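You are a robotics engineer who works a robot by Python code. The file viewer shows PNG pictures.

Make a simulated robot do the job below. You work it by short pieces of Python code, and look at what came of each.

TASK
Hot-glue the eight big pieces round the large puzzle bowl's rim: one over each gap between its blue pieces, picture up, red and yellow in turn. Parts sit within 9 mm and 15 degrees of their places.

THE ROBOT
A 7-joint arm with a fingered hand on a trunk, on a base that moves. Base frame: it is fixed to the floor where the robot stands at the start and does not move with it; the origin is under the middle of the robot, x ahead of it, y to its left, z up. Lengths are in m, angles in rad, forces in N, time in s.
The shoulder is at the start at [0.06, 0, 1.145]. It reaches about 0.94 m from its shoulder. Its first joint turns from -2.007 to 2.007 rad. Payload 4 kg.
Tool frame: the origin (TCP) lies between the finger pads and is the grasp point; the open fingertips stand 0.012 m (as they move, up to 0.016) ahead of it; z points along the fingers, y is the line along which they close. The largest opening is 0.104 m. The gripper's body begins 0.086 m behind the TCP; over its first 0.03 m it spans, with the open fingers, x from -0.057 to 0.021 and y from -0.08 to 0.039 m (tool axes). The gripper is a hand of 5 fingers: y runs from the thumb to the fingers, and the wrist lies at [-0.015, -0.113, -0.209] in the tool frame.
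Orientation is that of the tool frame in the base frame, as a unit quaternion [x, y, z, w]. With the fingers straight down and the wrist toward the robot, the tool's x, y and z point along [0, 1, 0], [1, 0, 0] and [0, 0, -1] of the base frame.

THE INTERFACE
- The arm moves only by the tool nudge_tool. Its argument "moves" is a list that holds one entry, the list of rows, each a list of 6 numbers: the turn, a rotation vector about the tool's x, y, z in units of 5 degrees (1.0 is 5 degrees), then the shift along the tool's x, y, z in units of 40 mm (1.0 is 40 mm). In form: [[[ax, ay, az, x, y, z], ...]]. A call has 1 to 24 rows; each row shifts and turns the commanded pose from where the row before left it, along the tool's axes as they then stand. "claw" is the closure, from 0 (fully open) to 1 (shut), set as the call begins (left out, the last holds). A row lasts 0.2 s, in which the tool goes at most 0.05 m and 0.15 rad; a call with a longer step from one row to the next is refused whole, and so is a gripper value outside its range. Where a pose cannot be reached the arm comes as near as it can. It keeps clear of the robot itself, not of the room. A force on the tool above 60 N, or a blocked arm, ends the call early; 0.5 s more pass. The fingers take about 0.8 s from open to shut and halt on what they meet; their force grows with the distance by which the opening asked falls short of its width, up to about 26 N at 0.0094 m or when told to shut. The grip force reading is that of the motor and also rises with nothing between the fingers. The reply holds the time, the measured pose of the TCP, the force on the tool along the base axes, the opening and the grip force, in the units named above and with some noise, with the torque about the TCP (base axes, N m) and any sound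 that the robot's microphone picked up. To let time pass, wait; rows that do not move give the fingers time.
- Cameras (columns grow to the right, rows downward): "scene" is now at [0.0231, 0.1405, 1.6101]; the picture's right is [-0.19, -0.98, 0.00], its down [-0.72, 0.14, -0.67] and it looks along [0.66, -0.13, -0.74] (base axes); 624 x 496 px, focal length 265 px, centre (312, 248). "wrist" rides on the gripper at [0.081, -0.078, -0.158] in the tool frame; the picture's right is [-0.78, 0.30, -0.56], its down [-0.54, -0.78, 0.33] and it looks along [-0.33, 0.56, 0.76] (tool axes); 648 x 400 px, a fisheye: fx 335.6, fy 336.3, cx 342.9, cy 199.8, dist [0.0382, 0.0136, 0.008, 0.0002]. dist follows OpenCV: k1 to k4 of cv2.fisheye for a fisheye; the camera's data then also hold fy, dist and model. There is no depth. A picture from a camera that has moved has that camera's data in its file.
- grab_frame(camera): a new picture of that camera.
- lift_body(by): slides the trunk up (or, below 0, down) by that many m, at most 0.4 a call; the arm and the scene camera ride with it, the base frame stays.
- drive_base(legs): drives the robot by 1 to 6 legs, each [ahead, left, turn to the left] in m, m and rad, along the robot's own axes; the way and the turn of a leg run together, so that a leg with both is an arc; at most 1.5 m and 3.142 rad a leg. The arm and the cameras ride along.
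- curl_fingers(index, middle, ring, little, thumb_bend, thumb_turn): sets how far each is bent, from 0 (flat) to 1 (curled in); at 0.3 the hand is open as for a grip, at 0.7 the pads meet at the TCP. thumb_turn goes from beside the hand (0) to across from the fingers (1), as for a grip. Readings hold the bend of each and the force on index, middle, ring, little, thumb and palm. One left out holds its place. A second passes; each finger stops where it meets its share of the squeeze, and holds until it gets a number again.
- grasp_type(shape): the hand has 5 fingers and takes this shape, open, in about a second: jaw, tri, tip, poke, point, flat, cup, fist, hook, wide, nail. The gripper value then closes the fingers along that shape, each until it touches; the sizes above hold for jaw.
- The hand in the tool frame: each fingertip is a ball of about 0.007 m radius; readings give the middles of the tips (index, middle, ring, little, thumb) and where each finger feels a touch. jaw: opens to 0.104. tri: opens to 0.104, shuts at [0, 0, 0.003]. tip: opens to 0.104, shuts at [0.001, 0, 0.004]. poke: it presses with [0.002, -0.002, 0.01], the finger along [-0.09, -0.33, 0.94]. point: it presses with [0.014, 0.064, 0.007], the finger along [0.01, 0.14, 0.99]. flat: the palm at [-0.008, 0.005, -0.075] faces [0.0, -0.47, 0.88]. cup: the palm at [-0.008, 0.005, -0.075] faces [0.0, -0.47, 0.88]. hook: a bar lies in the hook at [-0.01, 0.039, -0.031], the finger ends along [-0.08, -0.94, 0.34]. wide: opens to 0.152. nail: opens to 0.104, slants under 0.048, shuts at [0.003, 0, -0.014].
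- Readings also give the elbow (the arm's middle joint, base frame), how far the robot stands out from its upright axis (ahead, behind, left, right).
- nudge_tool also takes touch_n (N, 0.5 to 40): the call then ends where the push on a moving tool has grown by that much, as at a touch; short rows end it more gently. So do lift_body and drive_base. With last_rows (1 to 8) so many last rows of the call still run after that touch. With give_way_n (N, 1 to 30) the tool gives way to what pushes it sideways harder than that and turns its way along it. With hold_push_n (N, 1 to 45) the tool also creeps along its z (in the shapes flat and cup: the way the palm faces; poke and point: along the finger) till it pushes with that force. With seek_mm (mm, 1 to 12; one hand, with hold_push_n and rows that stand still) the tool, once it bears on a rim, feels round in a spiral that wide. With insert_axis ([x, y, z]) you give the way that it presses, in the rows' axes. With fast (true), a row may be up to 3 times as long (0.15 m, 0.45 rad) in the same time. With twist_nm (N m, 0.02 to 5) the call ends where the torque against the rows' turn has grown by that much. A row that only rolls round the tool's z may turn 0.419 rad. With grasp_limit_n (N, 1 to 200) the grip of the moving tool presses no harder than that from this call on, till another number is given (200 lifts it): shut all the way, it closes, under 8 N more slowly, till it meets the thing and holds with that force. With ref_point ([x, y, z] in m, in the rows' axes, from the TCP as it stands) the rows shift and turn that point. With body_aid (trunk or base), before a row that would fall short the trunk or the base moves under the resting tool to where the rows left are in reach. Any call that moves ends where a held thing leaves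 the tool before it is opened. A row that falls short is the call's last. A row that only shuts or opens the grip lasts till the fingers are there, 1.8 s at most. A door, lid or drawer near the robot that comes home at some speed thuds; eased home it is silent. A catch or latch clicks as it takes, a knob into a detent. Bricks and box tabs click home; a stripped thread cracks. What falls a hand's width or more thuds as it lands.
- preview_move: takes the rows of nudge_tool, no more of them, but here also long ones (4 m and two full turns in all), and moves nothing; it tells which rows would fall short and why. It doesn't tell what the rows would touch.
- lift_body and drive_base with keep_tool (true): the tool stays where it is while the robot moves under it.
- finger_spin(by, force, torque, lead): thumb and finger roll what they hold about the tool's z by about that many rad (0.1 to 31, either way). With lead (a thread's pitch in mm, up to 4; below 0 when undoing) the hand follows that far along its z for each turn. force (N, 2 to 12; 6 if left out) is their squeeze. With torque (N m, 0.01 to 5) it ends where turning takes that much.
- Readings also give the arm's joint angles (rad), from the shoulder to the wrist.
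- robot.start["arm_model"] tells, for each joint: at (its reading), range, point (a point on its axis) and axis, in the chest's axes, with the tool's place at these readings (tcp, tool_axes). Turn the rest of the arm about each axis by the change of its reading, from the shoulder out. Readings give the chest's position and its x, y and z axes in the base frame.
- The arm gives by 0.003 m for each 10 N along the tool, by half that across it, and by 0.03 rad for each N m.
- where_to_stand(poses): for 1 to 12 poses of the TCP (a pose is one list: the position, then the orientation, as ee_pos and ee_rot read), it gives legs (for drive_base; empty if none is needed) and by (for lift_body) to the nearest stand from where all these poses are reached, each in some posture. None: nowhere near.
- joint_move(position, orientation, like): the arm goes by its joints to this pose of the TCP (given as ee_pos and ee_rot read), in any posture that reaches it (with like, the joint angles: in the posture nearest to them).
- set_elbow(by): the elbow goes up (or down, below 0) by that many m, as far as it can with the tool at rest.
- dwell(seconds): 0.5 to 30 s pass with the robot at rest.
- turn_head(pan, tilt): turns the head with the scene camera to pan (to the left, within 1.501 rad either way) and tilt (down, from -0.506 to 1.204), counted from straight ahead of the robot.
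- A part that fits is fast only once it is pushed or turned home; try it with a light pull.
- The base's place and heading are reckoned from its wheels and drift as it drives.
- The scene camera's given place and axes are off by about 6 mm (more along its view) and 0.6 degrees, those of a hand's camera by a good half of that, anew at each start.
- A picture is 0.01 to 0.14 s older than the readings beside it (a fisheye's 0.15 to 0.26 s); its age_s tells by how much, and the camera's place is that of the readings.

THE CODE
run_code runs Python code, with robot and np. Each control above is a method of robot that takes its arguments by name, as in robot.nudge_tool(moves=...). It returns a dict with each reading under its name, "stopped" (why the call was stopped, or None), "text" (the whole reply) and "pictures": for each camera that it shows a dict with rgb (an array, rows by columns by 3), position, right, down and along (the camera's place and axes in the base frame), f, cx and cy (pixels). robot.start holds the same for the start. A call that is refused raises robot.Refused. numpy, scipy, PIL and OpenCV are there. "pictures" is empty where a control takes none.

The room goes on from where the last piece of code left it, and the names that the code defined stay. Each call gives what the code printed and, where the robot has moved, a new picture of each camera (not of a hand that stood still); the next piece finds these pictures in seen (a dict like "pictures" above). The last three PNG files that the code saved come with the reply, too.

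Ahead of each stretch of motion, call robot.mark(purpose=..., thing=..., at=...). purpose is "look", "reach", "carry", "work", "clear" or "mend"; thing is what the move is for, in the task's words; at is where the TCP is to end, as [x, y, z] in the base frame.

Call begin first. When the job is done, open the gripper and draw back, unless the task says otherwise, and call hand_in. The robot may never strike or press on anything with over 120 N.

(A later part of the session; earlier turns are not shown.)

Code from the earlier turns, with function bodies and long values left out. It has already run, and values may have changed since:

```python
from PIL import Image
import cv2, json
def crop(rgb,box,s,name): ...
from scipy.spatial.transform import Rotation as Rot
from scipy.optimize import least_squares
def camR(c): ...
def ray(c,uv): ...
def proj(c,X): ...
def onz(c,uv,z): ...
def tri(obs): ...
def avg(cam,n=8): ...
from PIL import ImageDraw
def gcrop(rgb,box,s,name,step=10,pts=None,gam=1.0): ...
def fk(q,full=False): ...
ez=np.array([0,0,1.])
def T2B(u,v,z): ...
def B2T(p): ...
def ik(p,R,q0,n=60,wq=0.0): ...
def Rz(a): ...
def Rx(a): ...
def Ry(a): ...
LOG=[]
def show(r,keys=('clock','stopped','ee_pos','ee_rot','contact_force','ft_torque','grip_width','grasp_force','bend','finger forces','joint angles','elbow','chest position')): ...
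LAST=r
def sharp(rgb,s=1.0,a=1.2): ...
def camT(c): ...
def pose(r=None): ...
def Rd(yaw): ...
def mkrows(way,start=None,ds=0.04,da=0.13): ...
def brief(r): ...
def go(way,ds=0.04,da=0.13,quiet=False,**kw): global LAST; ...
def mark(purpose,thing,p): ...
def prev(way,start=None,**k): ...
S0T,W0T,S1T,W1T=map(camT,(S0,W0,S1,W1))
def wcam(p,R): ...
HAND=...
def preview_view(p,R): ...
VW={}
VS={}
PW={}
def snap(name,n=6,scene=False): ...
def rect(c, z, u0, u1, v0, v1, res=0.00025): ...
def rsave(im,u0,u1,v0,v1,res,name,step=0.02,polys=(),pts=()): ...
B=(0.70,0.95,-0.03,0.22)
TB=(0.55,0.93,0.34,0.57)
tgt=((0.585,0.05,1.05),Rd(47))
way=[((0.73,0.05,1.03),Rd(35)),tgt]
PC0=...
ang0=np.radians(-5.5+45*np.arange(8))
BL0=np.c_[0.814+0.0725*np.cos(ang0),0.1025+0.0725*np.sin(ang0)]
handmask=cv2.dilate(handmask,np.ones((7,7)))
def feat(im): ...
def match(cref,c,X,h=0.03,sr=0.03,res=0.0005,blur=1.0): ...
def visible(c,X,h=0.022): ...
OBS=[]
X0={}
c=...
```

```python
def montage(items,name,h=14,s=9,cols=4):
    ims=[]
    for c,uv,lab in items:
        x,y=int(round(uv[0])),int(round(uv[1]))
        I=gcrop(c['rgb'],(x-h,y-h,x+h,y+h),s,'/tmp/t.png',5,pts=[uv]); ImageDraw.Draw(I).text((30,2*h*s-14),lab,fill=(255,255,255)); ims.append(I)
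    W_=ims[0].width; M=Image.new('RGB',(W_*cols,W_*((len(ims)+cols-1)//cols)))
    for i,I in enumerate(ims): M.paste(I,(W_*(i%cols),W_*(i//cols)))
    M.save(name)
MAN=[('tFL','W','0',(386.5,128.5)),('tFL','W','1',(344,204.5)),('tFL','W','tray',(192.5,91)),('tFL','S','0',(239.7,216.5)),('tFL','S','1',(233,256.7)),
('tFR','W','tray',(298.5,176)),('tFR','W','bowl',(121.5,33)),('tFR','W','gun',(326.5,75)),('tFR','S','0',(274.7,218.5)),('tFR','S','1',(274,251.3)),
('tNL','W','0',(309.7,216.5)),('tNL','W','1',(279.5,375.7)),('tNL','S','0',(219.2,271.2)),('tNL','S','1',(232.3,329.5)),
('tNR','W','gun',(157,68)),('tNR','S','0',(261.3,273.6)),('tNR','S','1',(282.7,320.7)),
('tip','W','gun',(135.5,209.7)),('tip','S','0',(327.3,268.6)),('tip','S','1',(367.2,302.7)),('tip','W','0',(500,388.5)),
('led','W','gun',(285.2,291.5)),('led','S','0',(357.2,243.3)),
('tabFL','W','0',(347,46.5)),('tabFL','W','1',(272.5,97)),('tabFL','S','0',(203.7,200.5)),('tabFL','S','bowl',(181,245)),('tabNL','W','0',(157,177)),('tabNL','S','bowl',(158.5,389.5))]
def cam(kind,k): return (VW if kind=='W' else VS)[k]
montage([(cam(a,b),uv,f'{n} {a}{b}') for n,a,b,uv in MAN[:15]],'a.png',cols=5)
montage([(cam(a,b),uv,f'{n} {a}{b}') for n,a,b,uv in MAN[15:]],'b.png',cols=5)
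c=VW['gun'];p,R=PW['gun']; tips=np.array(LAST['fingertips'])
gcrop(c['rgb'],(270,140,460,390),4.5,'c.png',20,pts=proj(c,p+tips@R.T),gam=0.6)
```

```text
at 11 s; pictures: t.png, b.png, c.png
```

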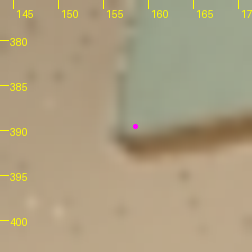

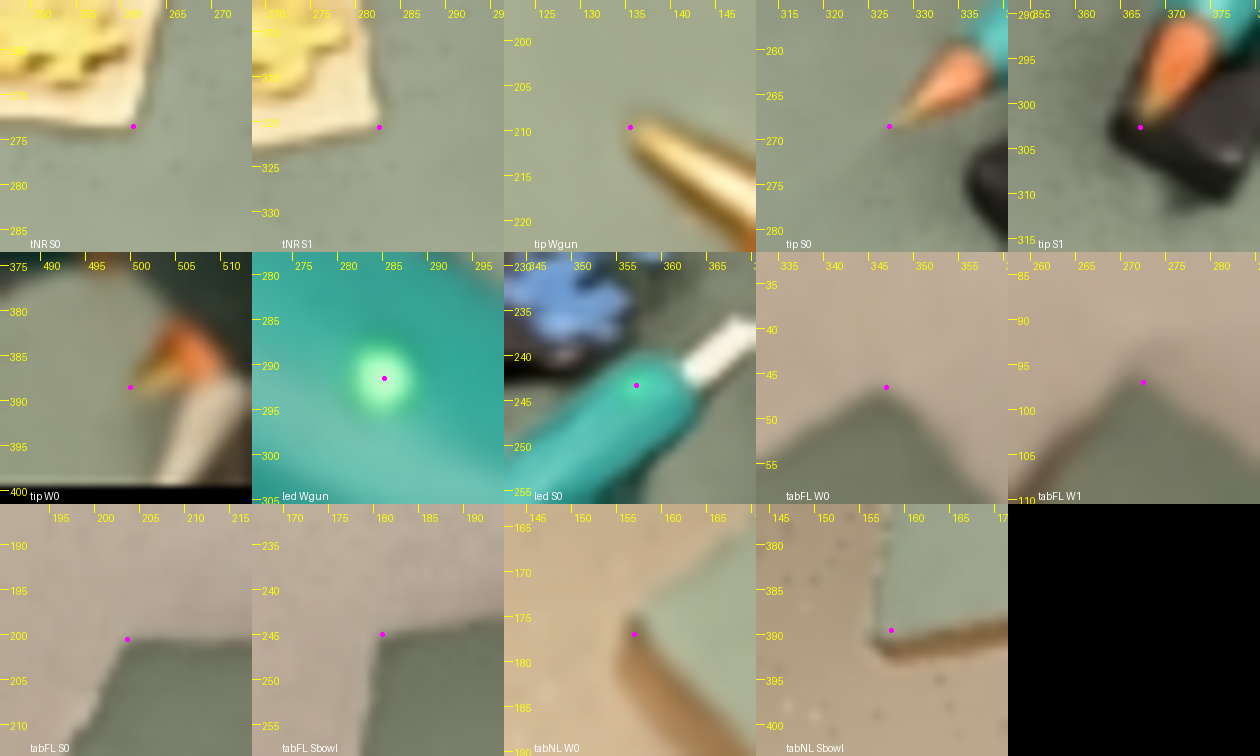

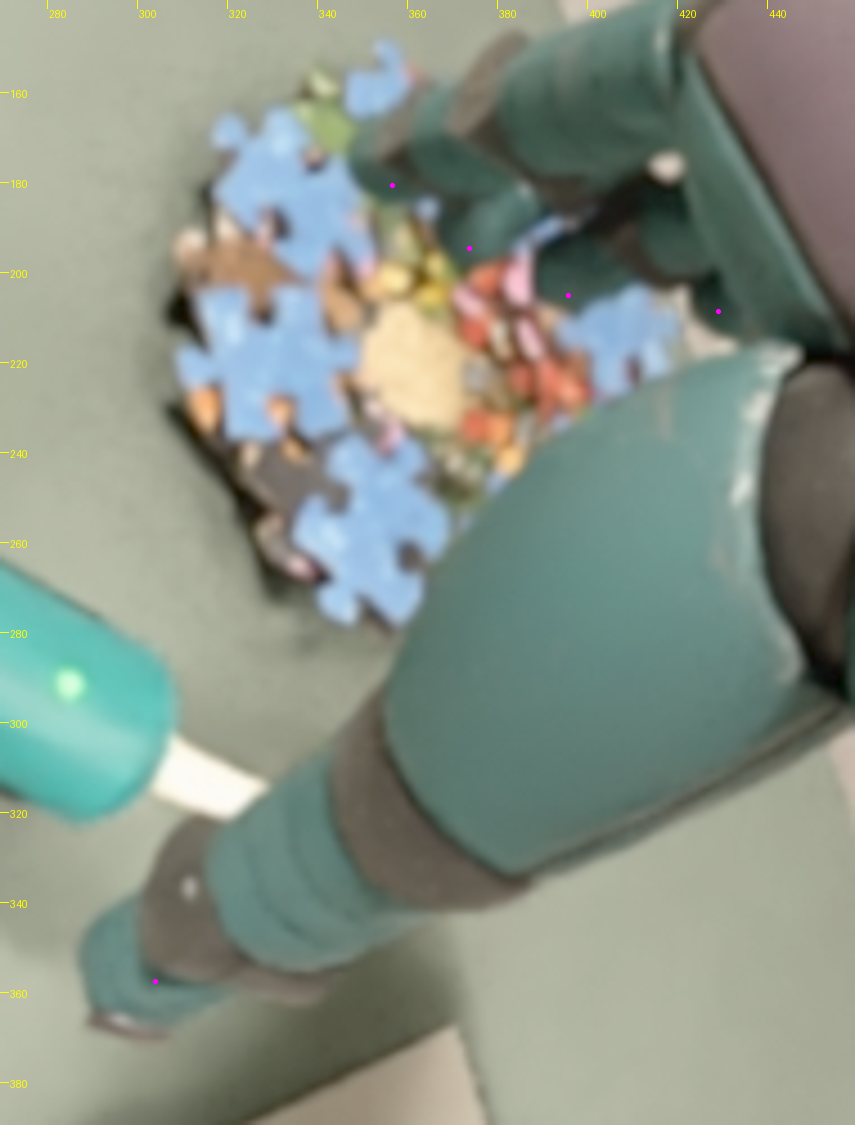

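```python
MAN=[m for m in MAN if m[:3]!=('tabNL','S','bowl')]+[('tabNL','S','bowl',(156.8,390.3))]
TIPOBS=[(np.array([0.0054,0.0582,0.0028]),(358.5,174)),(np.array([-0.0113,0.0585,0.0044]),(377,188)),(np.array([-0.0283,0.0589,0.0]),(397.5,198.5)),(np.array([-0.0006,-0.0587,0.0018]),(301,354))]
CAL=np.zeros(15)
def corr(c,d,odo=None):
    R=camR(c); pos=c['position']+R@d[:3]; R=R@Rot.from_rotvec(d[3:6]).as_matrix()
    if odo is not None:
        Q=Rot.from_rotvec([0,0,odo[2]]).as_matrix(); pos=Q@pos+[odo[0],odo[1],0]; R=Q@R
    e=dict(c); e['position']=pos; e['right'],e['down'],e['along']=R.T; return e
def cc(kind,k,cal=None):
    cal=CAL if cal is None else cal
    return corr(cam(kind,k),cal[:6] if kind=='W' else cal[6:12],cal[12:15] if k=='0' else None)
def BA(obs,verbose=True):
    names=sorted({o[0] for o in obs if sum(q[0]==o[0] for q in obs)>1}); obs=[o for o in obs if o[0] in names]
    views=sorted({(o[1],o[2]) for o in obs})
    Xi=np.array([tri([(cc(o[1],o[2]),o[3]) for o in obs if o[0]==n])[0] for n in names])
    grp={v:[o for o in obs if (o[1],o[2])==v] for v in views}
    idx={v:[names.index(o[0]) for o in grp[v]] for v in views}; uvs={v:np.array([o[3] for o in grp[v]],float) for v in views}
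    c0=wcam(np.zeros(3),np.eye(3))
    def res(x,parts=False):
        cal=x[:15];vd=x[15:15+6*len(views)].reshape(-1,6);X=x[15+6*len(views):].reshape(-1,3); out=[]
        for j,v in enumerate(views):
            c=corr(cc(*v,cal),vd[j]); out.append(((proj(c,X[idx[v]])-uvs[v])/(0.7 if v[0]=='W' else 0.4)).ravel())
        if parts: return out
        ct=corr(c0,cal[:6]); out.append(((proj(ct,[t[0] for t in TIPOBS])-np.array([t[1] for t in TIPOBS]))/2.5).ravel())
        out.append(cal/np.r_[[.003]*3,[.005]*3,.005,.005,.008,[.008]*3,.005,.005,.008]); out.append((vd/np.r_[[.0005]*3,[.0012]*3]).ravel())
        return np.concatenate(out)
    s=least_squares(res,np.r_[CAL,np.zeros(6*len(views)),Xi.ravel()],loss='soft_l1',f_scale=1.5,x_scale=0.001)
    X=dict(zip(names,s.x[15+6*len(views):].reshape(-1,3)))
    if verbose:
        for v,r_ in zip(views,res(s.x,True)):
            r_=r_.reshape(-1,2); print(v,len(r_),np.sqrt((r_**2).mean()).round(2),[(grp[v][i][0],r_[i].round(1)) for i in range(len(r_)) if np.abs(r_[i]).max()>2.5])
    return s.x[:15],X
OBS=[o for o in OBS if o[:3] not in [('p3','W','gun'),('p0','W','gun')]]
CAL,XX=BA(OBS+MAN); print(CAL)
for k in XX: print(k,XX[k])
```

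```text
('S', '0') 22 0.59 []
('S', '1') 20 0.45 []
('S', 'bowl') 2 0.28 []
('W', '0') 5 0.37 []
('W', '1') 4 0.34 []
('W', 'bowl') 9 0.3 []
('W', 'gun') 8 0.56 []
('W', 'tray') 10 0.49 []
[ 0.0009  0.003   0.0014 -0.0045 -0.0056 -0.0059  0.0042  0.0043 -0.0026 -0.0144 -0.0075 -0.0027  0.0012  0.      0.0021]
b0 [0.8944 0.0913 0.8384]
b1 [0.8782 0.1486 0.8362]
b2 [0.824  0.1752 0.84  ]
b3 [0.7679 0.1581 0.8389]
b4 [0.74   0.1054 0.8404]
b5 [0.7581 0.0487 0.8381]
b6 [0.8115 0.0207 0.836 ]
b7 [0.8682 0.0384 0.8363]
led [0.5863 0.0383 0.9641]
p0 [0.8241 0.4986 0.8091]
p1 [0.8142 0.4189 0.8158]
p2 [0.7472 0.4989 0.8153]
p3 [0.7447 0.4169 0.8103]
p4 [0.6671 0.4989 0.8061]
p5 [0.6692 0.4179 0.8153]
p6 [0.5893 0.4994 0.8087]
tFL [0.8582 0.5394 0.8024]
tFR [0.8556 0.378  0.8056]
tNL [0.5522 0.5386 0.802 ]
tNR [0.5508 0.3763 0.8044]
tabFL [0.9661 0.749  0.7992]
tabNL [0.4105 0.7398 0.8028]
tip [0.491  0.1295 0.94  ]
at 11 s; pictures: none, as the robot has not moved
```

```python
cg=cc('W','gun')
tip0=onz(cg,(135.5,209.7),0.941)[0]; back0=onz(cg,(305.5,309.5),0.941)[0]; st=onz(cg,(324,318.5),0.941)[0]
gd=(tip0-back0)/np.linalg.norm(tip0-back0); gh=np.degrees(np.arctan2(gd[1],gd[0])); print(tip0,back0,st,gh,np.linalg.norm(tip0-back0))
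def plane_img(c,O,ex,ey,x0,x1,y0,y1,res):
    xs=np.arange(x0,x1,res);ys=np.arange(y1,y0,-res);Xg,Yg=np.meshgrid(xs,ys)
    px=proj(c,O+Xg.reshape(-1,1)*ex+Yg.reshape(-1,1)*ey).reshape(Xg.shape+(2,)).astype(np.float32)
    I=Image.fromarray(cv2.remap(c['rgb'],px[...,0],px[...,1],cv2.INTER_CUBIC));d=ImageDraw.Draw(I)
    for x in np.arange(np.ceil(x0/.02)*.02,x1,.02): X=(x-x0)/res; d.line([(X,0),(X,10)],fill=(255,255,0)); d.text((X-10,12),f'{x:.2f}',fill=(255,255,0))
    for y in np.arange(np.ceil(y0/.02)*.02,y1,.02): Y=(y1-y)/res; d.line([(0,Y),(10,Y)],fill=(255,255,0)); d.text((12,Y-5),f'{y:.2f}',fill=(255,255,0))
    return I
gl=np.cross(ez,gd)
plane_img(cg,tip0,gd,gl,-0.23,0.02,-0.07,0.07,0.00025).save('a.png')
c=dict(cc('S','0'));c['rgb']=(255*(sharp(c['rgb'])/255.)**0.7).astype(np.uint8)
plane_img(c,np.r_[tip0[:2],0.80],gd,ez,-0.23,0.02,-0.04,0.2,0.00025).save('b.png')
for n,uv,z in [('batt FL top',(179,294.5),0.825),('batt BL top',(243,325),0.825)]:
    q=onz(cg,uv,z)[0]-tip0; print(n,q@gd,q@gl)
for n,uv,z in [('batt FL bot',(345,285),0.8),('batt FR bot',(336,277),0.8),('batt BL bot',(361.5,272),0.8)]:
    q=onz(cc('S','0'),uv,z)[0]-tip0; print(n,q@gd,q@gl)
```

```text
[0.4901 0.1287 0.941 ] [0.61   0.0169 0.941 ] [0.625  0.0033 0.941 ] 137.00694729386458 0.16391345768004356
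batt FL top -0.07058841274236399 0.023859874192861286
batt BL top -0.15063395886462083 0.020366430150003032
batt FL bot -0.07265907418500453 0.021984296670788776
batt FR bot -0.07390170246213092 -0.02481814174177827
batt BL bot -0.161666950197189 0.023971163339048515
at 11 s; pictures: a.png, b.png
```

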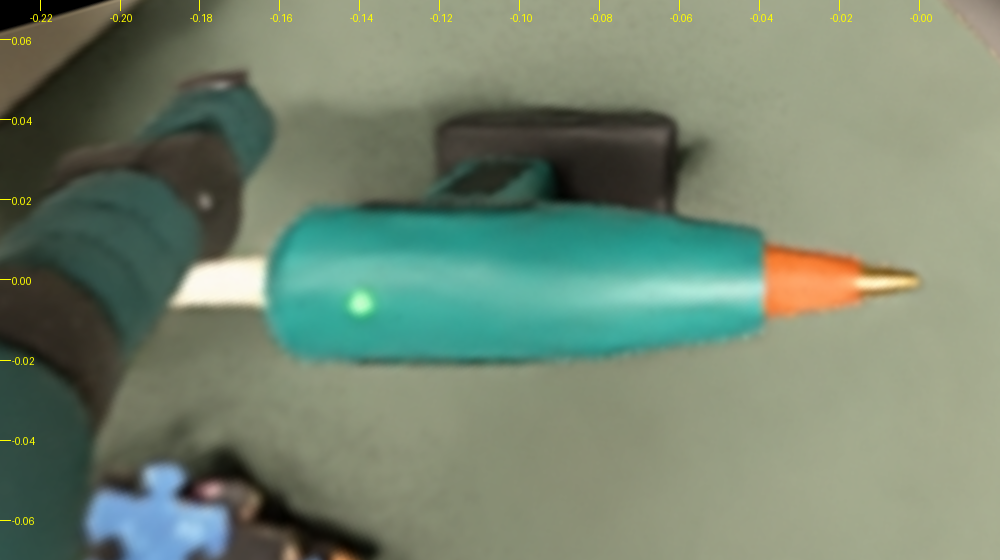

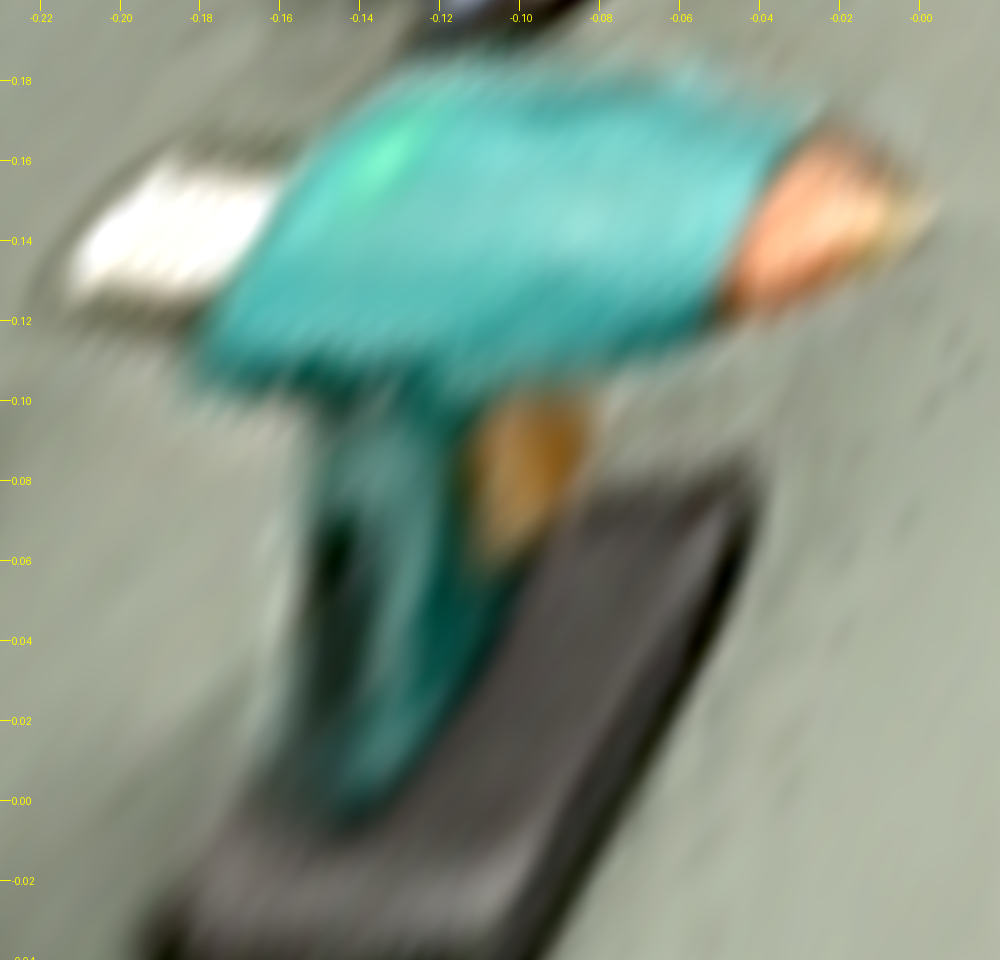

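```python
p,R=PW['gun']
c=dict(cc('S','gun'));c['rgb']=(255*(sharp(c['rgb'])/255.)**0.6).astype(np.uint8)
plane_img(c,p+R[:,0]*0.005,R[:,1],-R[:,2],-0.16,0.10,-0.04,0.24,0.0003).save('a.png')
c=dict(cc('W','bowl'));p,R=PW['bowl'];c['rgb']=(255*(sharp(c['rgb'])/255.)**0.55).astype(np.uint8)
plane_img(c,p+R[:,0]*0.008,R[:,1],-R[:,2],-0.11,0.10,-0.03,0.16,0.0002).save('b.png')
gcrop(c['rgb'],(270,110,648,400),3,'c.png',20)
```

```text
at 11 s; pictures: a.png, b.png, c.png
```

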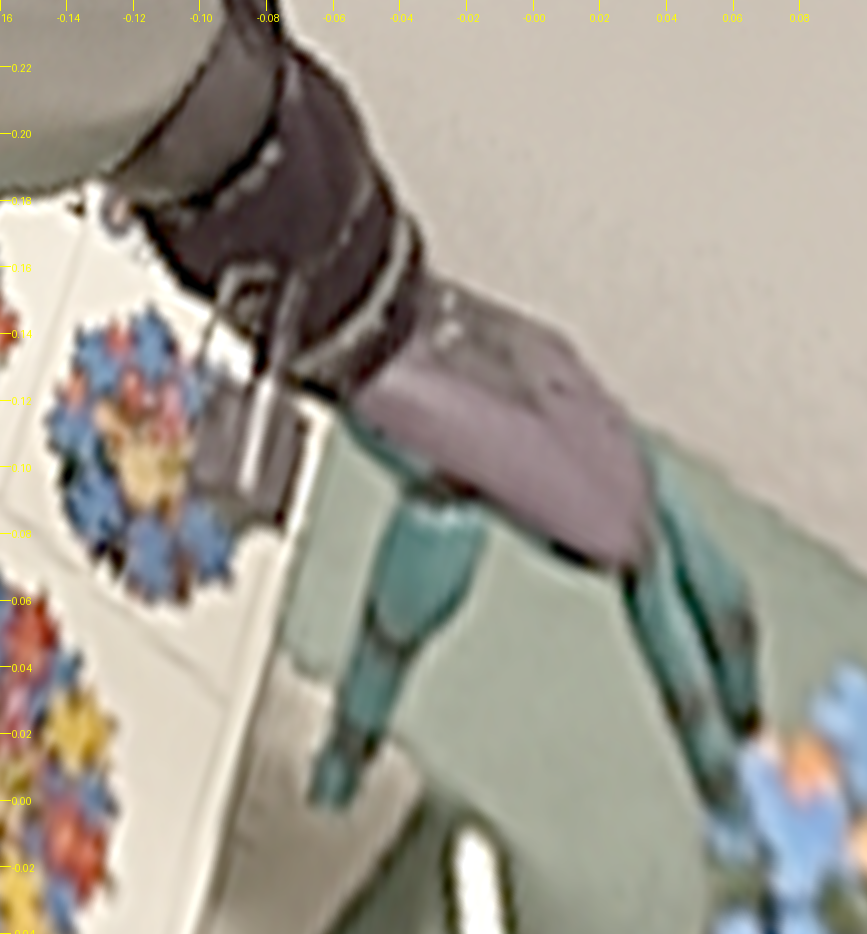

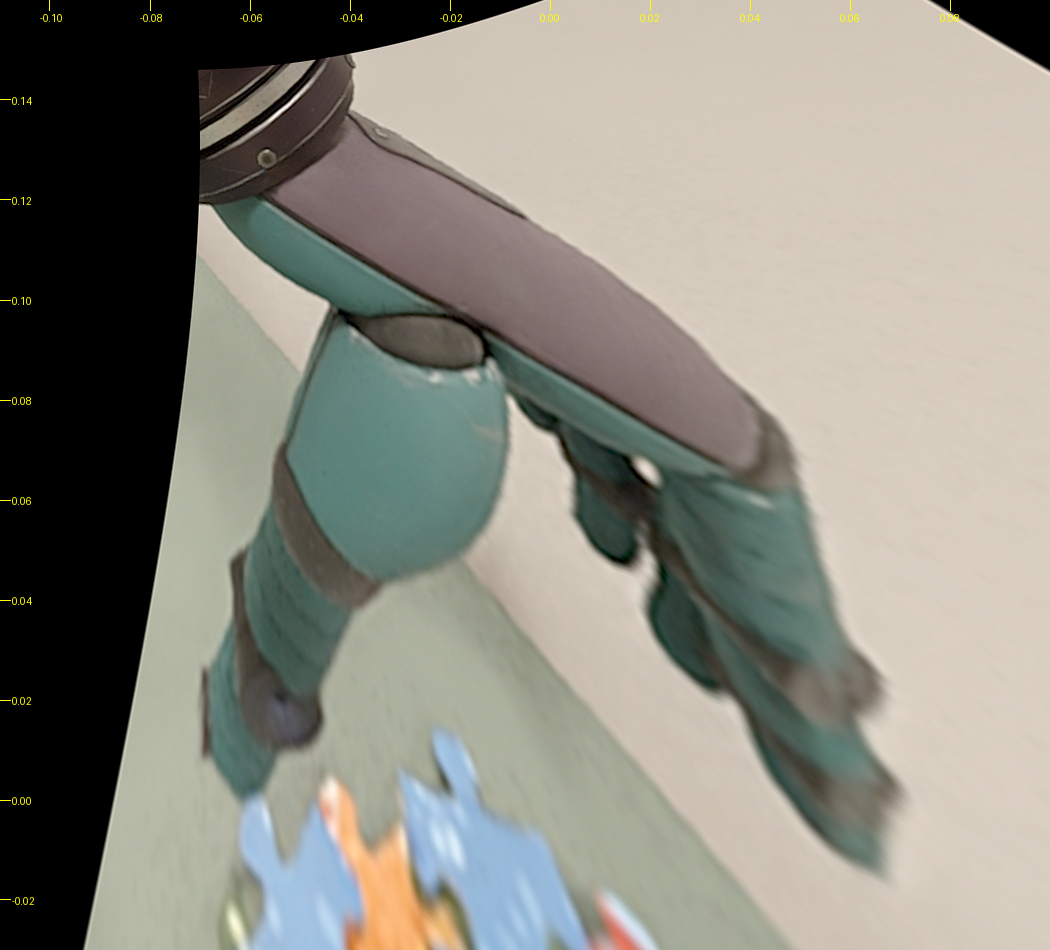

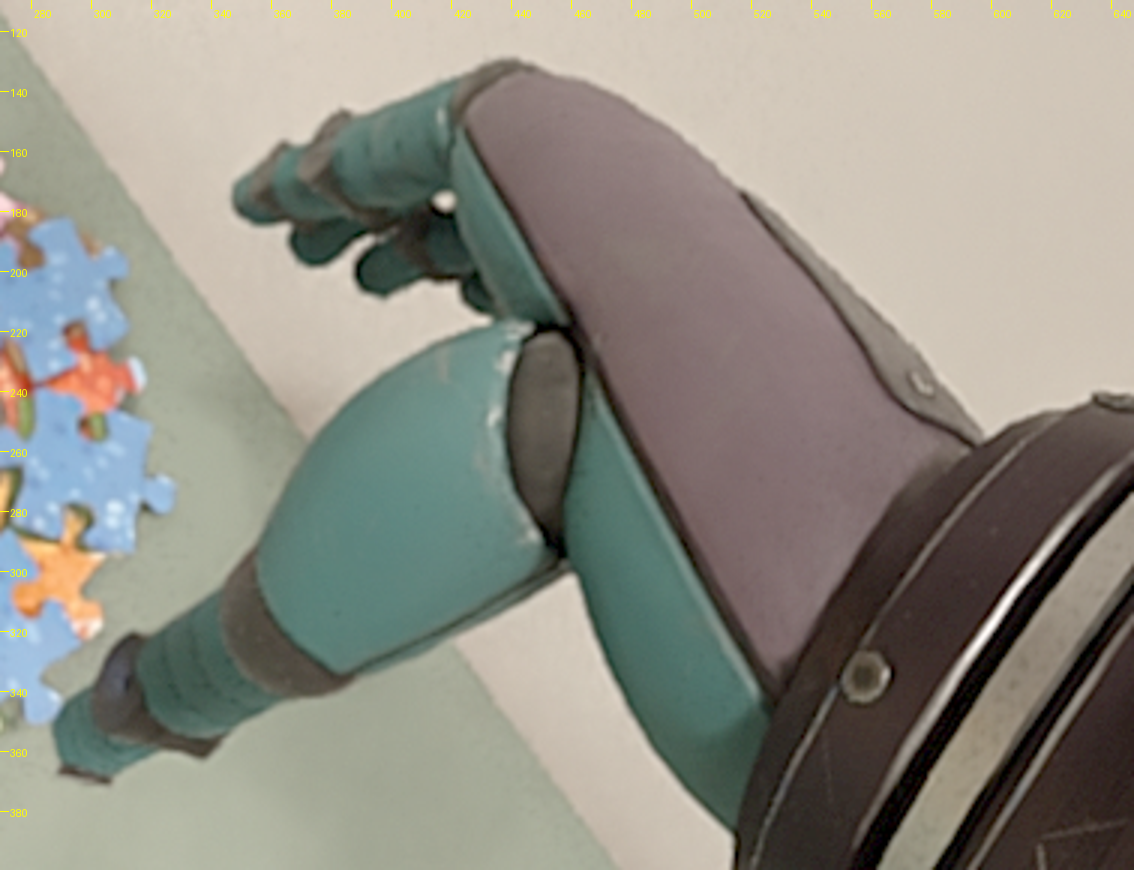

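```python
def Rp(h,pitch=0):  # pistol grip: x up, y along heading h ; pitch = nozzle down
    return Rz(h)@Ry(pitch)@np.array([[0,0,1],[1,0,0],[0,1,0.]]).T
def prevlong(way,start=None):
    t=robot.preview_move(moves=[mkrows(way,start=start,ds=0.12,da=0.5)])['text']; return '\n'.join(l for l in t.split('\n') if not l.startswith('fingertips'))
CH=np.array([0.1258,0.2195,1.145])
def ikpath(way,q=None,start=None,chz=None):
    q=np.array(LAST['joint angles']) if q is None else q; p,R=start or pose(); ch=CH.copy()
    if chz: ch[2]=chz
    for w in way:
        p1,R1=np.array(w[0],float),w[1]; rv=Rot.from_matrix(R.T@R1).as_rotvec(); n=int(max(np.linalg.norm(p1-p)/0.03,np.linalg.norm(rv)/0.1))+1; worst=0
        for i in range(1,n+1):
            q,e=ik(p+(p1-p)*i/n-ch,R@Rot.from_rotvec(rv*i/n).as_matrix(),q); worst=max(worst,e)
        pts=fk(q,True)[2]+ch
        print(p1,'q',q.round(2),'err',round(worst,4),'elbow',pts[3].round(2),'wrist',pts[5].round(2)); p,R=p1,R1
    return q
G0=tip0-0.108*gd; G0[2]=0.944; print(G0)
for h,H in [(-20,(0.51,0.06)),(0,(0.50,0.10)),(-45,(0.53,0.08))]:
    d=Rz(h)@[1,0,0]; l=Rz(h)@[0,1,0]; Hh=np.r_[H,0.88]; top=Hh+0.022*d; top[2]=0.944
    way=[(G0,Rd(47)),(G0+[0,0,0.03],Rd(47)),(top+[0,0,0.03],Rd(h-90)),(top,Rd(h-90)),(top+[0,0,0.06],Rd(h-90)),(Hh-0.06*l+[0,0,0.03],Rp(h)),(Hh+0.025*l,Rp(h)),(Hh+0.025*l+[0,0,0.09],Rp(h)),((0.92,0.16,0.975),Rp(-80,90))]
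    print(h,prevlong(way[:7])); ikpath(way)
```

```text
[0.5691 0.0551 0.944 ]
-20 every row is in reach
[0.5691 0.0551 0.944 ] q [ 1.41  0.88  0.97  1.9  -0.09  0.59 -1.43] err 0.0 elbow [ 0.23 -0.05  1.37] wrist [ 0.5  -0.04  1.15]
[0.5691 0.0551 0.974 ] q [ 1.45  0.82  1.02  1.89 -0.05  0.65 -1.41] err 0.0 elbow [ 0.22 -0.04  1.38] wrist [ 0.5  -0.04  1.18]
[0.5307 0.0525 0.974 ] q [-0.04  0.48 -0.22  2.01  2.45 -0.93 -0.89] err 0.0002 elbow [0.34 0.22 1.46] wrist [0.56 0.16 1.18]
[0.5307 0.0525 0.944 ] q [-0.05  0.55 -0.22  2.01  2.43 -0.86 -0.83] err 0.0 elbow [0.37 0.22 1.44] wrist [0.56 0.16 1.15]
[0.5307 0.0525 1.004 ] q [-0.04  0.4  -0.21  1.99  2.47 -1.01 -0.94] err 0.0 elbow [0.32 0.22 1.47] wrist [0.56 0.16 1.21]
[0.4895 0.0036 0.91  ] q [ 0.96  1.34 -0.32  1.69  1.57  1.88 -1.45] err 0.0001 elbow [ 0.38 -0.06  1.23] wrist [ 0.31 -0.15  0.9 ]
[0.5186 0.0835 0.88  ] q [ 0.85  1.39 -0.22  1.81  1.66  1.79 -1.61] err 0.0 elbow [ 0.41 -0.04  1.21] wrist [ 0.34 -0.07  0.87]
[0.5186 0.0835 0.97  ] q [ 0.83  1.13 -0.26  1.99  1.63  1.8  -1.52] err 0.0 elbow [ 0.4  -0.02  1.3 ] wrist [ 0.34 -0.07  0.96]
[0.92  0.16  0.975] q [ 0.43  1.03  0.44  1.4   2.67  0.1  -0.05] err 0.0 elbow [0.46 0.09 1.33] wrist [0.71 0.14 1.09]
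0 every row is in reach
[0.5691 0.0551 0.944 ] q [ 1.41  0.88  0.97  1.9  -0.09  0.59 -1.43] err 0.0 elbow [ 0.23 -0.05  1.37] wrist [ 0.5  -0.04  1.15]
[0.5691 0.0551 0.974 ] q [ 1.45  0.82  1.02  1.89 -0.05  0.65 -1.41] err 0.0 elbow [ 0.22 -0.04  1.38] wrist [ 0.5  -0.04  1.18]
[0.522 0.1   0.974] q [ 0.08  0.37  0.08  2.18  2.18 -0.87 -0.83] err 0.0002 elbow [0.31 0.21 1.47] wrist [0.51 0.21 1.18]
[0.522 0.1   0.944] q [ 0.06  0.46  0.06  2.18  2.11 -0.81 -0.73] err 0.0 elbow [0.34 0.21 1.46] wrist [0.51 0.21 1.15]
[0.522 0.1   1.004] q [ 0.1   0.28  0.1   2.16  2.25 -0.93 -0.93] err 0.0 elbow [0.28 0.21 1.48] wrist [0.51 0.21 1.21]
[0.5  0.04 0.91] q [ 1.34  1.36  0.31  1.54  0.89  1.48 -1.19] err 0.0002 elbow [ 0.26 -0.12  1.22] wrist [ 0.39 -0.17  0.9 ]
[0.5   0.125 0.88 ] q [ 1.31  1.43  0.34  1.72  0.93  1.3  -1.37] err 0.0 elbow [ 0.28 -0.12  1.2 ] wrist [ 0.39 -0.08  0.87]
[0.5   0.125 0.97 ] q [ 1.34  1.17  0.4   1.89  0.98  1.31 -1.29] err 0.0 elbow [ 0.26 -0.1   1.28] wrist [ 0.39 -0.08  0.96]
[0.92  0.16  0.975] q [ 0.44  1.03  0.46  1.4   2.77  0.09 -0.16] err 0.0001 elbow [0.46 0.09 1.32] wrist [0.71 0.14 1.09]
-45 would fall short: row 9, 10, 11, 12, 13, 14, 15, 16, 17 (row 9: joint 6, 7 at its end (1 is at the shoulder); short by 0.002 m and 0.279 rad; another posture of the arm reaches the last pose; with body_aid the robot looks for a place from which the rows are in reach)
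[0.5691 0.0551 0.944 ] q [ 1.41  0.88  0.97  1.9  -0.09  0.59 -1.43] err 0.0 elbow [ 0.23 -0.05  1.37] wrist [ 0.5  -0.04  1.15]
[0.5691 0.0551 0.974 ] q [ 1.45  0.82  1.02  1.89 -0.05  0.65 -1.41] err 0.0 elbow [ 0.22 -0.04  1.38] wrist [ 0.5  -0.04  1.18]
[0.5456 0.0644 0.974 ] q [ 1.02  1.27  1.44  1.84 -1.34  1.99 -2.98] err 0.0554 elbow [ 0.36 -0.07  1.25] wrist [0.6  0.17 1.18]
[0.5456 0.0644 0.944 ] q [ 1.01  1.35  1.41  1.84 -1.4   1.99 -2.98] err 0.0521 elbow [ 0.36 -0.07  1.22] wrist [0.61 0.17 1.15]
[0.5456 0.0644 1.004 ] q [ 1.03  1.21  1.47  1.84 -1.27  1.99 -2.98] err 0.0633 elbow [ 0.35 -0.06  1.27] wrist [0.6  0.17 1.21]
[0.4876 0.0376 0.91  ] q [ 1.93  1.6   1.08  2.18 -2.84 -0.1  -2.98] err 0.2871 elbow [ 0.06 -0.11  1.13] wrist [ 0.37 -0.01  1.01]
[0.5477 0.0977 0.88  ] q [ 1.93  1.78  1.05  2.16 -2.84  0.08 -2.98] err 0.2978 elbow [ 0.06 -0.1   1.07] wrist [0.38 0.01 0.97]
[0.5477 0.0977 0.97  ] q [ 1.93  1.59  1.23  2.36 -2.84  0.24 -2.98] err 0.2751 elbow [ 0.06 -0.11  1.14] wrist [0.37 0.04 1.06]
[0.92  0.16  0.975] q [ 0.81  1.97  1.89  1.4  -2.33  0.92 -2.77] err 0.205 elbow [ 0.41 -0.02  1.01] wrist [0.71 0.14 1.09]
at 11 s; pictures: scene, wrist
```

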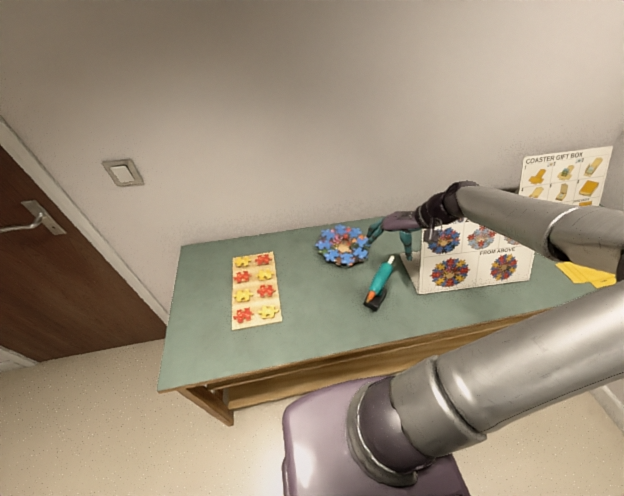

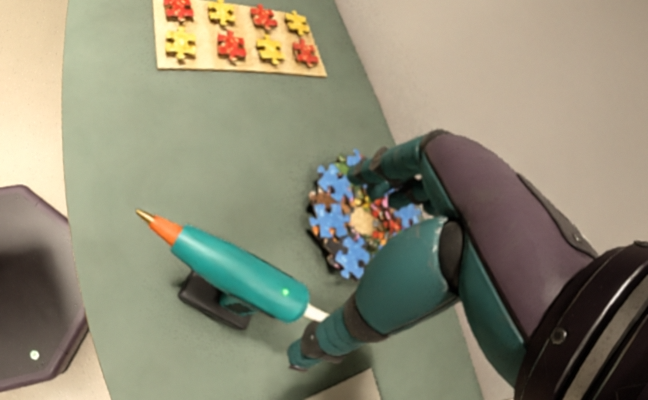

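```python
h=0;Hh=np.array([0.485,0.15,0.88]); top=np.array([0.507,0.15,0.944])
way=[(G0,Rd(47)),(G0+[0,0,0.03],Rd(47)),(top+[0,0,0.03],Rd(h-90)),(top,Rd(h-90)),(top+[0,0,0.06],Rd(h-90)),(Hh+[0,-0.06,0.03],Rp(h)),(Hh+[0,0.025,0],Rp(h))]
print(prevlong(way))
GUN0=dict(tip=tip0.copy(),h=gh)
mark('reach','glue gun',G0)
go([(G0+[0,0,0.04],Rd(47),0.035),(G0,Rd(47),0.014)],claw=0.25)
c=snap('gun2')
p,R=pose(); print(np.array(LAST['fingertips']))
cg2=cc('W','gun2')
print(tri([(cc('W','gun'),(135.5,209.7))]*1+[(cc('S','1'),(367.2,302.7))]))
gcrop(c['rgb'],(0,60,500,400),2.4,'a.png',20,pts=proj(cg2,[tip0,XX['led']]))
```

```text
every row is in reach
t=12.0 stop=None p=[0.5701 0.0548 0.9417] ypr=[46.6 -0.   0.2] F=[-0.5  0.4  1.2] w=0.0801 gf=0.2 bend=[0.4, 0.4, 0.4, 0.43, 0.39, 0.99] ff=[0.0, 0.1, 0.0, 0.1, 0.0, 0.0]
   q=[1.414, 0.881, 0.972, 1.897, -0.082, 0.59, -1.431] elbow=[ 0.2247 -0.0474  1.3676] chest=[0.1257 0.2181 1.1446]
   err mm [ 1.  -0.3 -2.3] deg [ 0.14  0.08 -0.41]
[[ 0.0065  0.0458  0.0046]
 [-0.0112  0.0456  0.0035]
 [-0.0266  0.0468  0.    ]
 [-0.0426  0.0443 -0.0138]
 [ 0.0003 -0.0467  0.0031]]
(array([0.4907, 0.1296, 0.9397]), [array([ 0.6, -0.6]), array([0.2, 0.2])])
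at 12 s; pictures: scene, wrist, a.png
```

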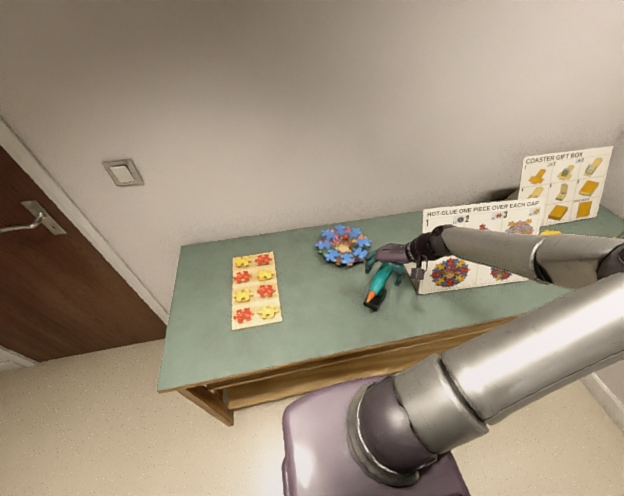

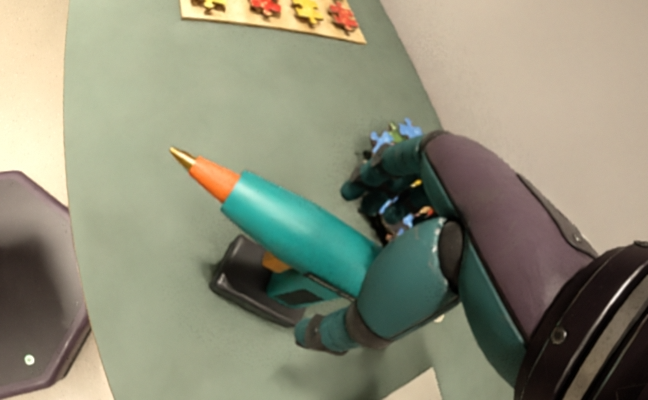

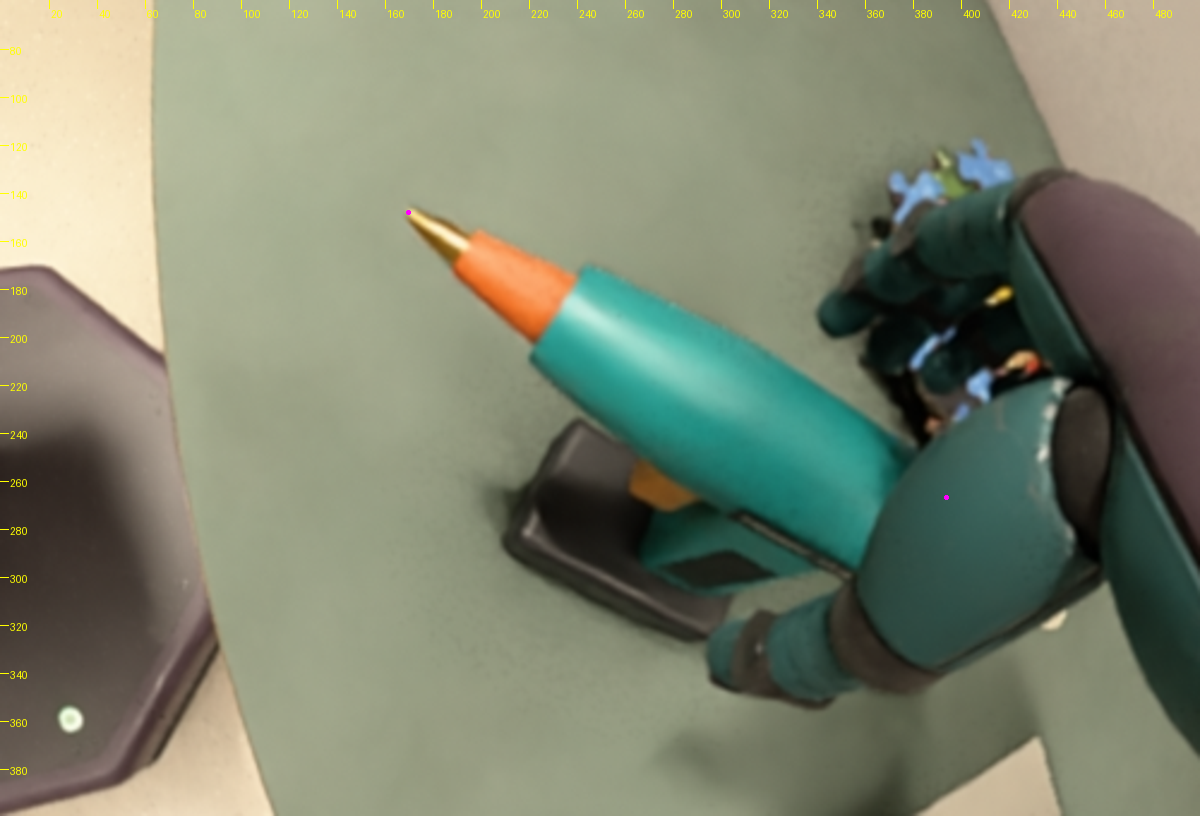

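```python
def still(n=1,**kw):
    global LAST
    r=robot.nudge_tool(moves=[[[0,0,0,0,0,0]]*n],**kw); LAST=r; LOG.append(r); brief(r); return r
r=still(1,claw=1.0)
print(r['text'])
c=snap('gun3'); PG=pose()
mark('carry','glue gun',top)
go([(PG[0]+[0,0,0.025],PG[1],0.013)])
c=snap('gun4')
print(LAST['text'])
```

```text
t=15.3 stop=None p=[0.5688 0.0547 0.9417] ypr=[46.6 -0.   0.2] F=[ 0.3  0.6 -0.1] w=0.0277 gf=25.7 bend=[0.58, 0.59, 0.59, 0.46, 0.57, 1.0] ff=[16.4, 5.5, 2.6, 0.1, 24.4, 0.1]
   q=[1.412, 0.881, 0.97, 1.897, -0.084, 0.59, -1.431] elbow=[ 0.2266 -0.0496  1.3666] chest=[0.1259 0.218  1.1446]
clock: 15.3
ee_pos: [0.5632, -0.0969, 0.9417]
ee_rot: [0.49, 0.872, 0.001, -0.001]
contact_force: [0.4, 0.5, -0.1]
mean force: [0.03, 0.03, 0.01]
ft_torque: [-0.03, -0.01, 0.02]
grip_width: 0.0277
grasp_force: 25.7
shape: jaw
bend: [0.58, 0.59, 0.59, 0.46, 0.57, 1.0]
finger forces: [16.4, 5.5, 2.6, 0.1, 24.4, 0.1]
fingertips: [[0.0053, 0.0224, 0.0056], [-0.0111, 0.0225, 0.0038], [-0.0277, 0.0216, 0.0], [-0.0428, 0.04, -0.0122], [0.0015, -0.0242, 0.0033]]
touch: [[0.005, 0.0181, 0.0037], [-0.0105, 0.0167, 0.003], [-0.0282, 0.0175, 0.0005], -, [0.0017, -0.0196, 0.0024]]
joint angles: [1.412, 0.881, 0.97, 1.897, -0.084, 0.59, -1.431]
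elbow: [0.2056, -0.1075, 1.3666]
joints allow a turn about the tool's z of: [6.283, -2.618]
trunk travel left (down, up): [-0.725, 0.265]
robot x, y, heading: [0.1764, 0.1813, -0.272]
stands out: [0.514, 0.276, 0.276, 0.343]
chest position: [0.1788, 0.1772, 1.1446]
chest axes: [[0.964, -0.2659, -0.001], [0.2659, 0.964, 0.0007], [0.0008, -0.001, 1.0]]
head pan, tilt: [-0.194, 0.829]
t=16.9 stop=None p=[0.5686 0.0539 0.9679] ypr=[46.6 -0.   0.2] F=[-0.5 -0.8 -3.9] w=0.0274 gf=26.3 bend=[0.58, 0.59, 0.59, 0.45, 0.57, 1.0] ff=[16.1, 5.3, 3.1, 0.1, 24.4, 0.0]
   q=[1.44, 0.829, 1.012, 1.892, -0.056, 0.642, -1.415] elbow=[ 0.218  -0.0356  1.3814] chest=[0.1259 0.218  1.1446]
   err mm [-0.3 -0.8  1.2] deg [0. 0. 0.]
clock: 16.9
ee_pos: [0.5627, -0.0976, 0.9679]
ee_rot: [0.49, 0.872, 0.001, -0.001]
contact_force: [-0.7, -0.6, -3.9]
ft_torque: [0.04, 0.0, 0.0]
grip_width: 0.0274
grasp_force: 26.3
shape: jaw
bend: [0.58, 0.59, 0.59, 0.45, 0.57, 1.0]
finger forces: [16.1, 5.3, 3.1, 0.1, 24.4, 0.0]
fingertips: [[0.0043, 0.0216, 0.0053], [-0.0111, 0.0225, 0.0038], [-0.0277, 0.0216, 0.0], [-0.0428, 0.04, -0.0122], [-0.0005, -0.0252, 0.003]]
touch: [[0.0041, 0.0182, 0.0037], [-0.0114, 0.0171, 0.003], [-0.0271, 0.0167, 0.0009], -, [-0.0007, -0.0202, 0.0018]]
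joint angles: [1.44, 0.829, 1.012, 1.892, -0.056, 0.642, -1.415]
elbow: [0.2009, -0.0917, 1.3814]
joints allow a turn about the tool's z of: [1.396, -2.618]
trunk travel left (down, up): [-0.725, 0.265]
robot x, y, heading: [0.1764, 0.1813, -0.272]
stands out: [0.514, 0.276, 0.276, 0.332]
chest position: [0.1788, 0.1772, 1.1446]
chest axes: [[0.964, -0.2659, -0.001], [0.2659, 0.964, 0.0007], [0.0008, -0.001, 1.0]]
head pan, tilt: [-0.194, 0.829]
at 17 s; pictures: scene, wrist
```

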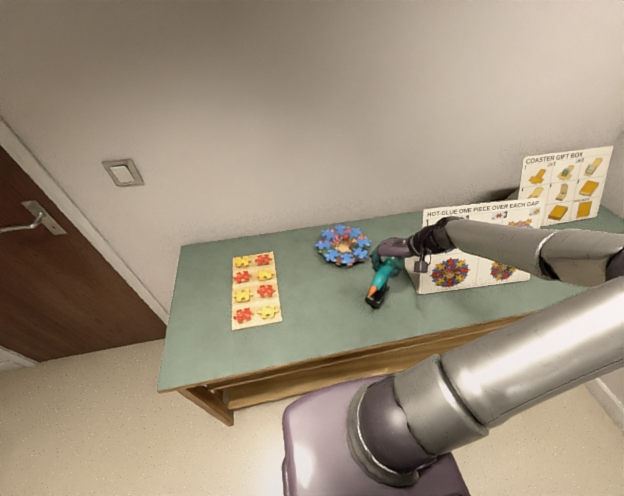

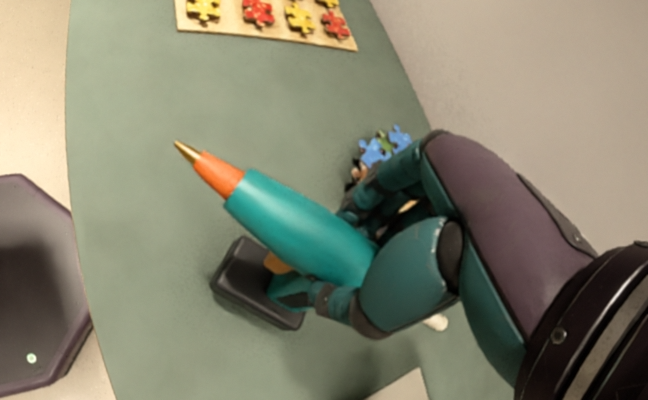

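```python
c=cc('W','gun4');p,R=PW['gun4']
t=onz(c,(174.5,141.5),0.941+p[2]-PG[0][2])[0]; print('tip in tool',R.T@(t-p))
top=np.array([0.507,0.15,PG[0][2]])
way=[(top+[0,0,0.02],Rd(-88)),(top+[0,0,0.008],Rd(-88),0.012)]
print(prevlong(way))
mark('carry','glue gun',top)
go(way)
p,R=pose()
go([((top[0],top[1],top[2]-0.005),Rd(-88),0.003)],touch_n=3.0)
c=snap('gun5',scene=True)
print(LAST['text'])
```

```text
tip in tool [0.1072 0.0025 0.001 ]
every row is in reach
t=22.2 stop=None p=[0.508  0.1498 0.9494] ypr=[-87.6  -0.4   0.3] F=[-0.4 -0.3 -4.2] w=0.0272 gf=25.7 bend=[0.59, 0.59, 0.59, 0.45, 0.57, 1.0] ff=[15.9, 5.3, 3.3, 0.0, 24.0, 0.0]
   q=[0.269, 0.447, 0.466, 2.241, 2.033, -0.983, -0.571] elbow=[0.3295 0.1792 1.4609] chest=[0.1257 0.2196 1.1445]
   err mm [ 1.  -0.2 -0.3] deg [-0.42 -0.3   0.4 ]
t=23.8 stop=stopped in row 5: the force on the tool changed by as much as was asked; the commanded pose now lies on the row's line, as far along as the tool got p=[0.5064 0.1493 0.9418] ypr=[-88.1   0.3  -0.3] F=[ 0.5  0.2 -2.9] w=0.0272 gf=26.3 bend=[0.59, 0.59, 0.59, 0.45, 0.57, 1.0] ff=[16.0, 5.3, 3.3, 0.1, 24.4, 0.1]
   q=[0.269, 0.473, 0.457, 2.236, 2.028, -0.976, -0.56] elbow=[0.3384 0.1749 1.4595] chest=[0.1257 0.2196 1.1444]
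   err mm [-0.6 -0.7  5.1] deg [ 0.31  0.28 -0.07]
clock: 23.8
ee_pos: [0.5279, 0.0108, 0.9418]
ee_rot: [0.993, -0.116, -0.002, -0.003]
contact_force: [0.5, 0.1, -2.9]
ft_torque: [-0.07, 0.01, -0.03]
grip_width: 0.0272
grasp_force: 26.3
shape: jaw
bend: [0.59, 0.59, 0.59, 0.45, 0.57, 1.0]
finger forces: [16.0, 5.3, 3.3, 0.1, 24.4, 0.1]
fingertips: [[0.0043, 0.0216, 0.0053], [-0.0111, 0.0225, 0.0038], [-0.0274, 0.0221, -0.0007], [-0.0428, 0.04, -0.0122], [-0.0016, -0.0249, 0.0031]]
touch: [[0.0047, 0.0169, 0.0036], [-0.0111, 0.0174, 0.0027], [-0.0266, 0.0176, 0.0011], -, [-0.0004, -0.0201, 0.0014]]
joint angles: [0.269, 0.473, 0.457, 2.236, 2.028, -0.976, -0.56]
elbow: [0.3725, 0.0797, 1.4595]
joints allow a turn about the tool's z of: [4.712, -5.585]
trunk travel left (down, up): [-0.725, 0.265]
robot x, y, heading: [0.1764, 0.1813, -0.272]
stands out: [0.419, 0.276, 0.276, 0.276]
chest position: [0.1791, 0.1788, 1.1444]
chest axes: [[0.964, -0.2659, -0.0013], [0.2659, 0.964, -0.0005], [0.0014, 0.0001, 1.0]]
head pan, tilt: [-0.194, 0.829]
stopped in row 5: the force on the tool changed by as much as was asked; the commanded pose now lies on the row's line, as far along as the tool got
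at 24 s; pictures: scene, wrist
```

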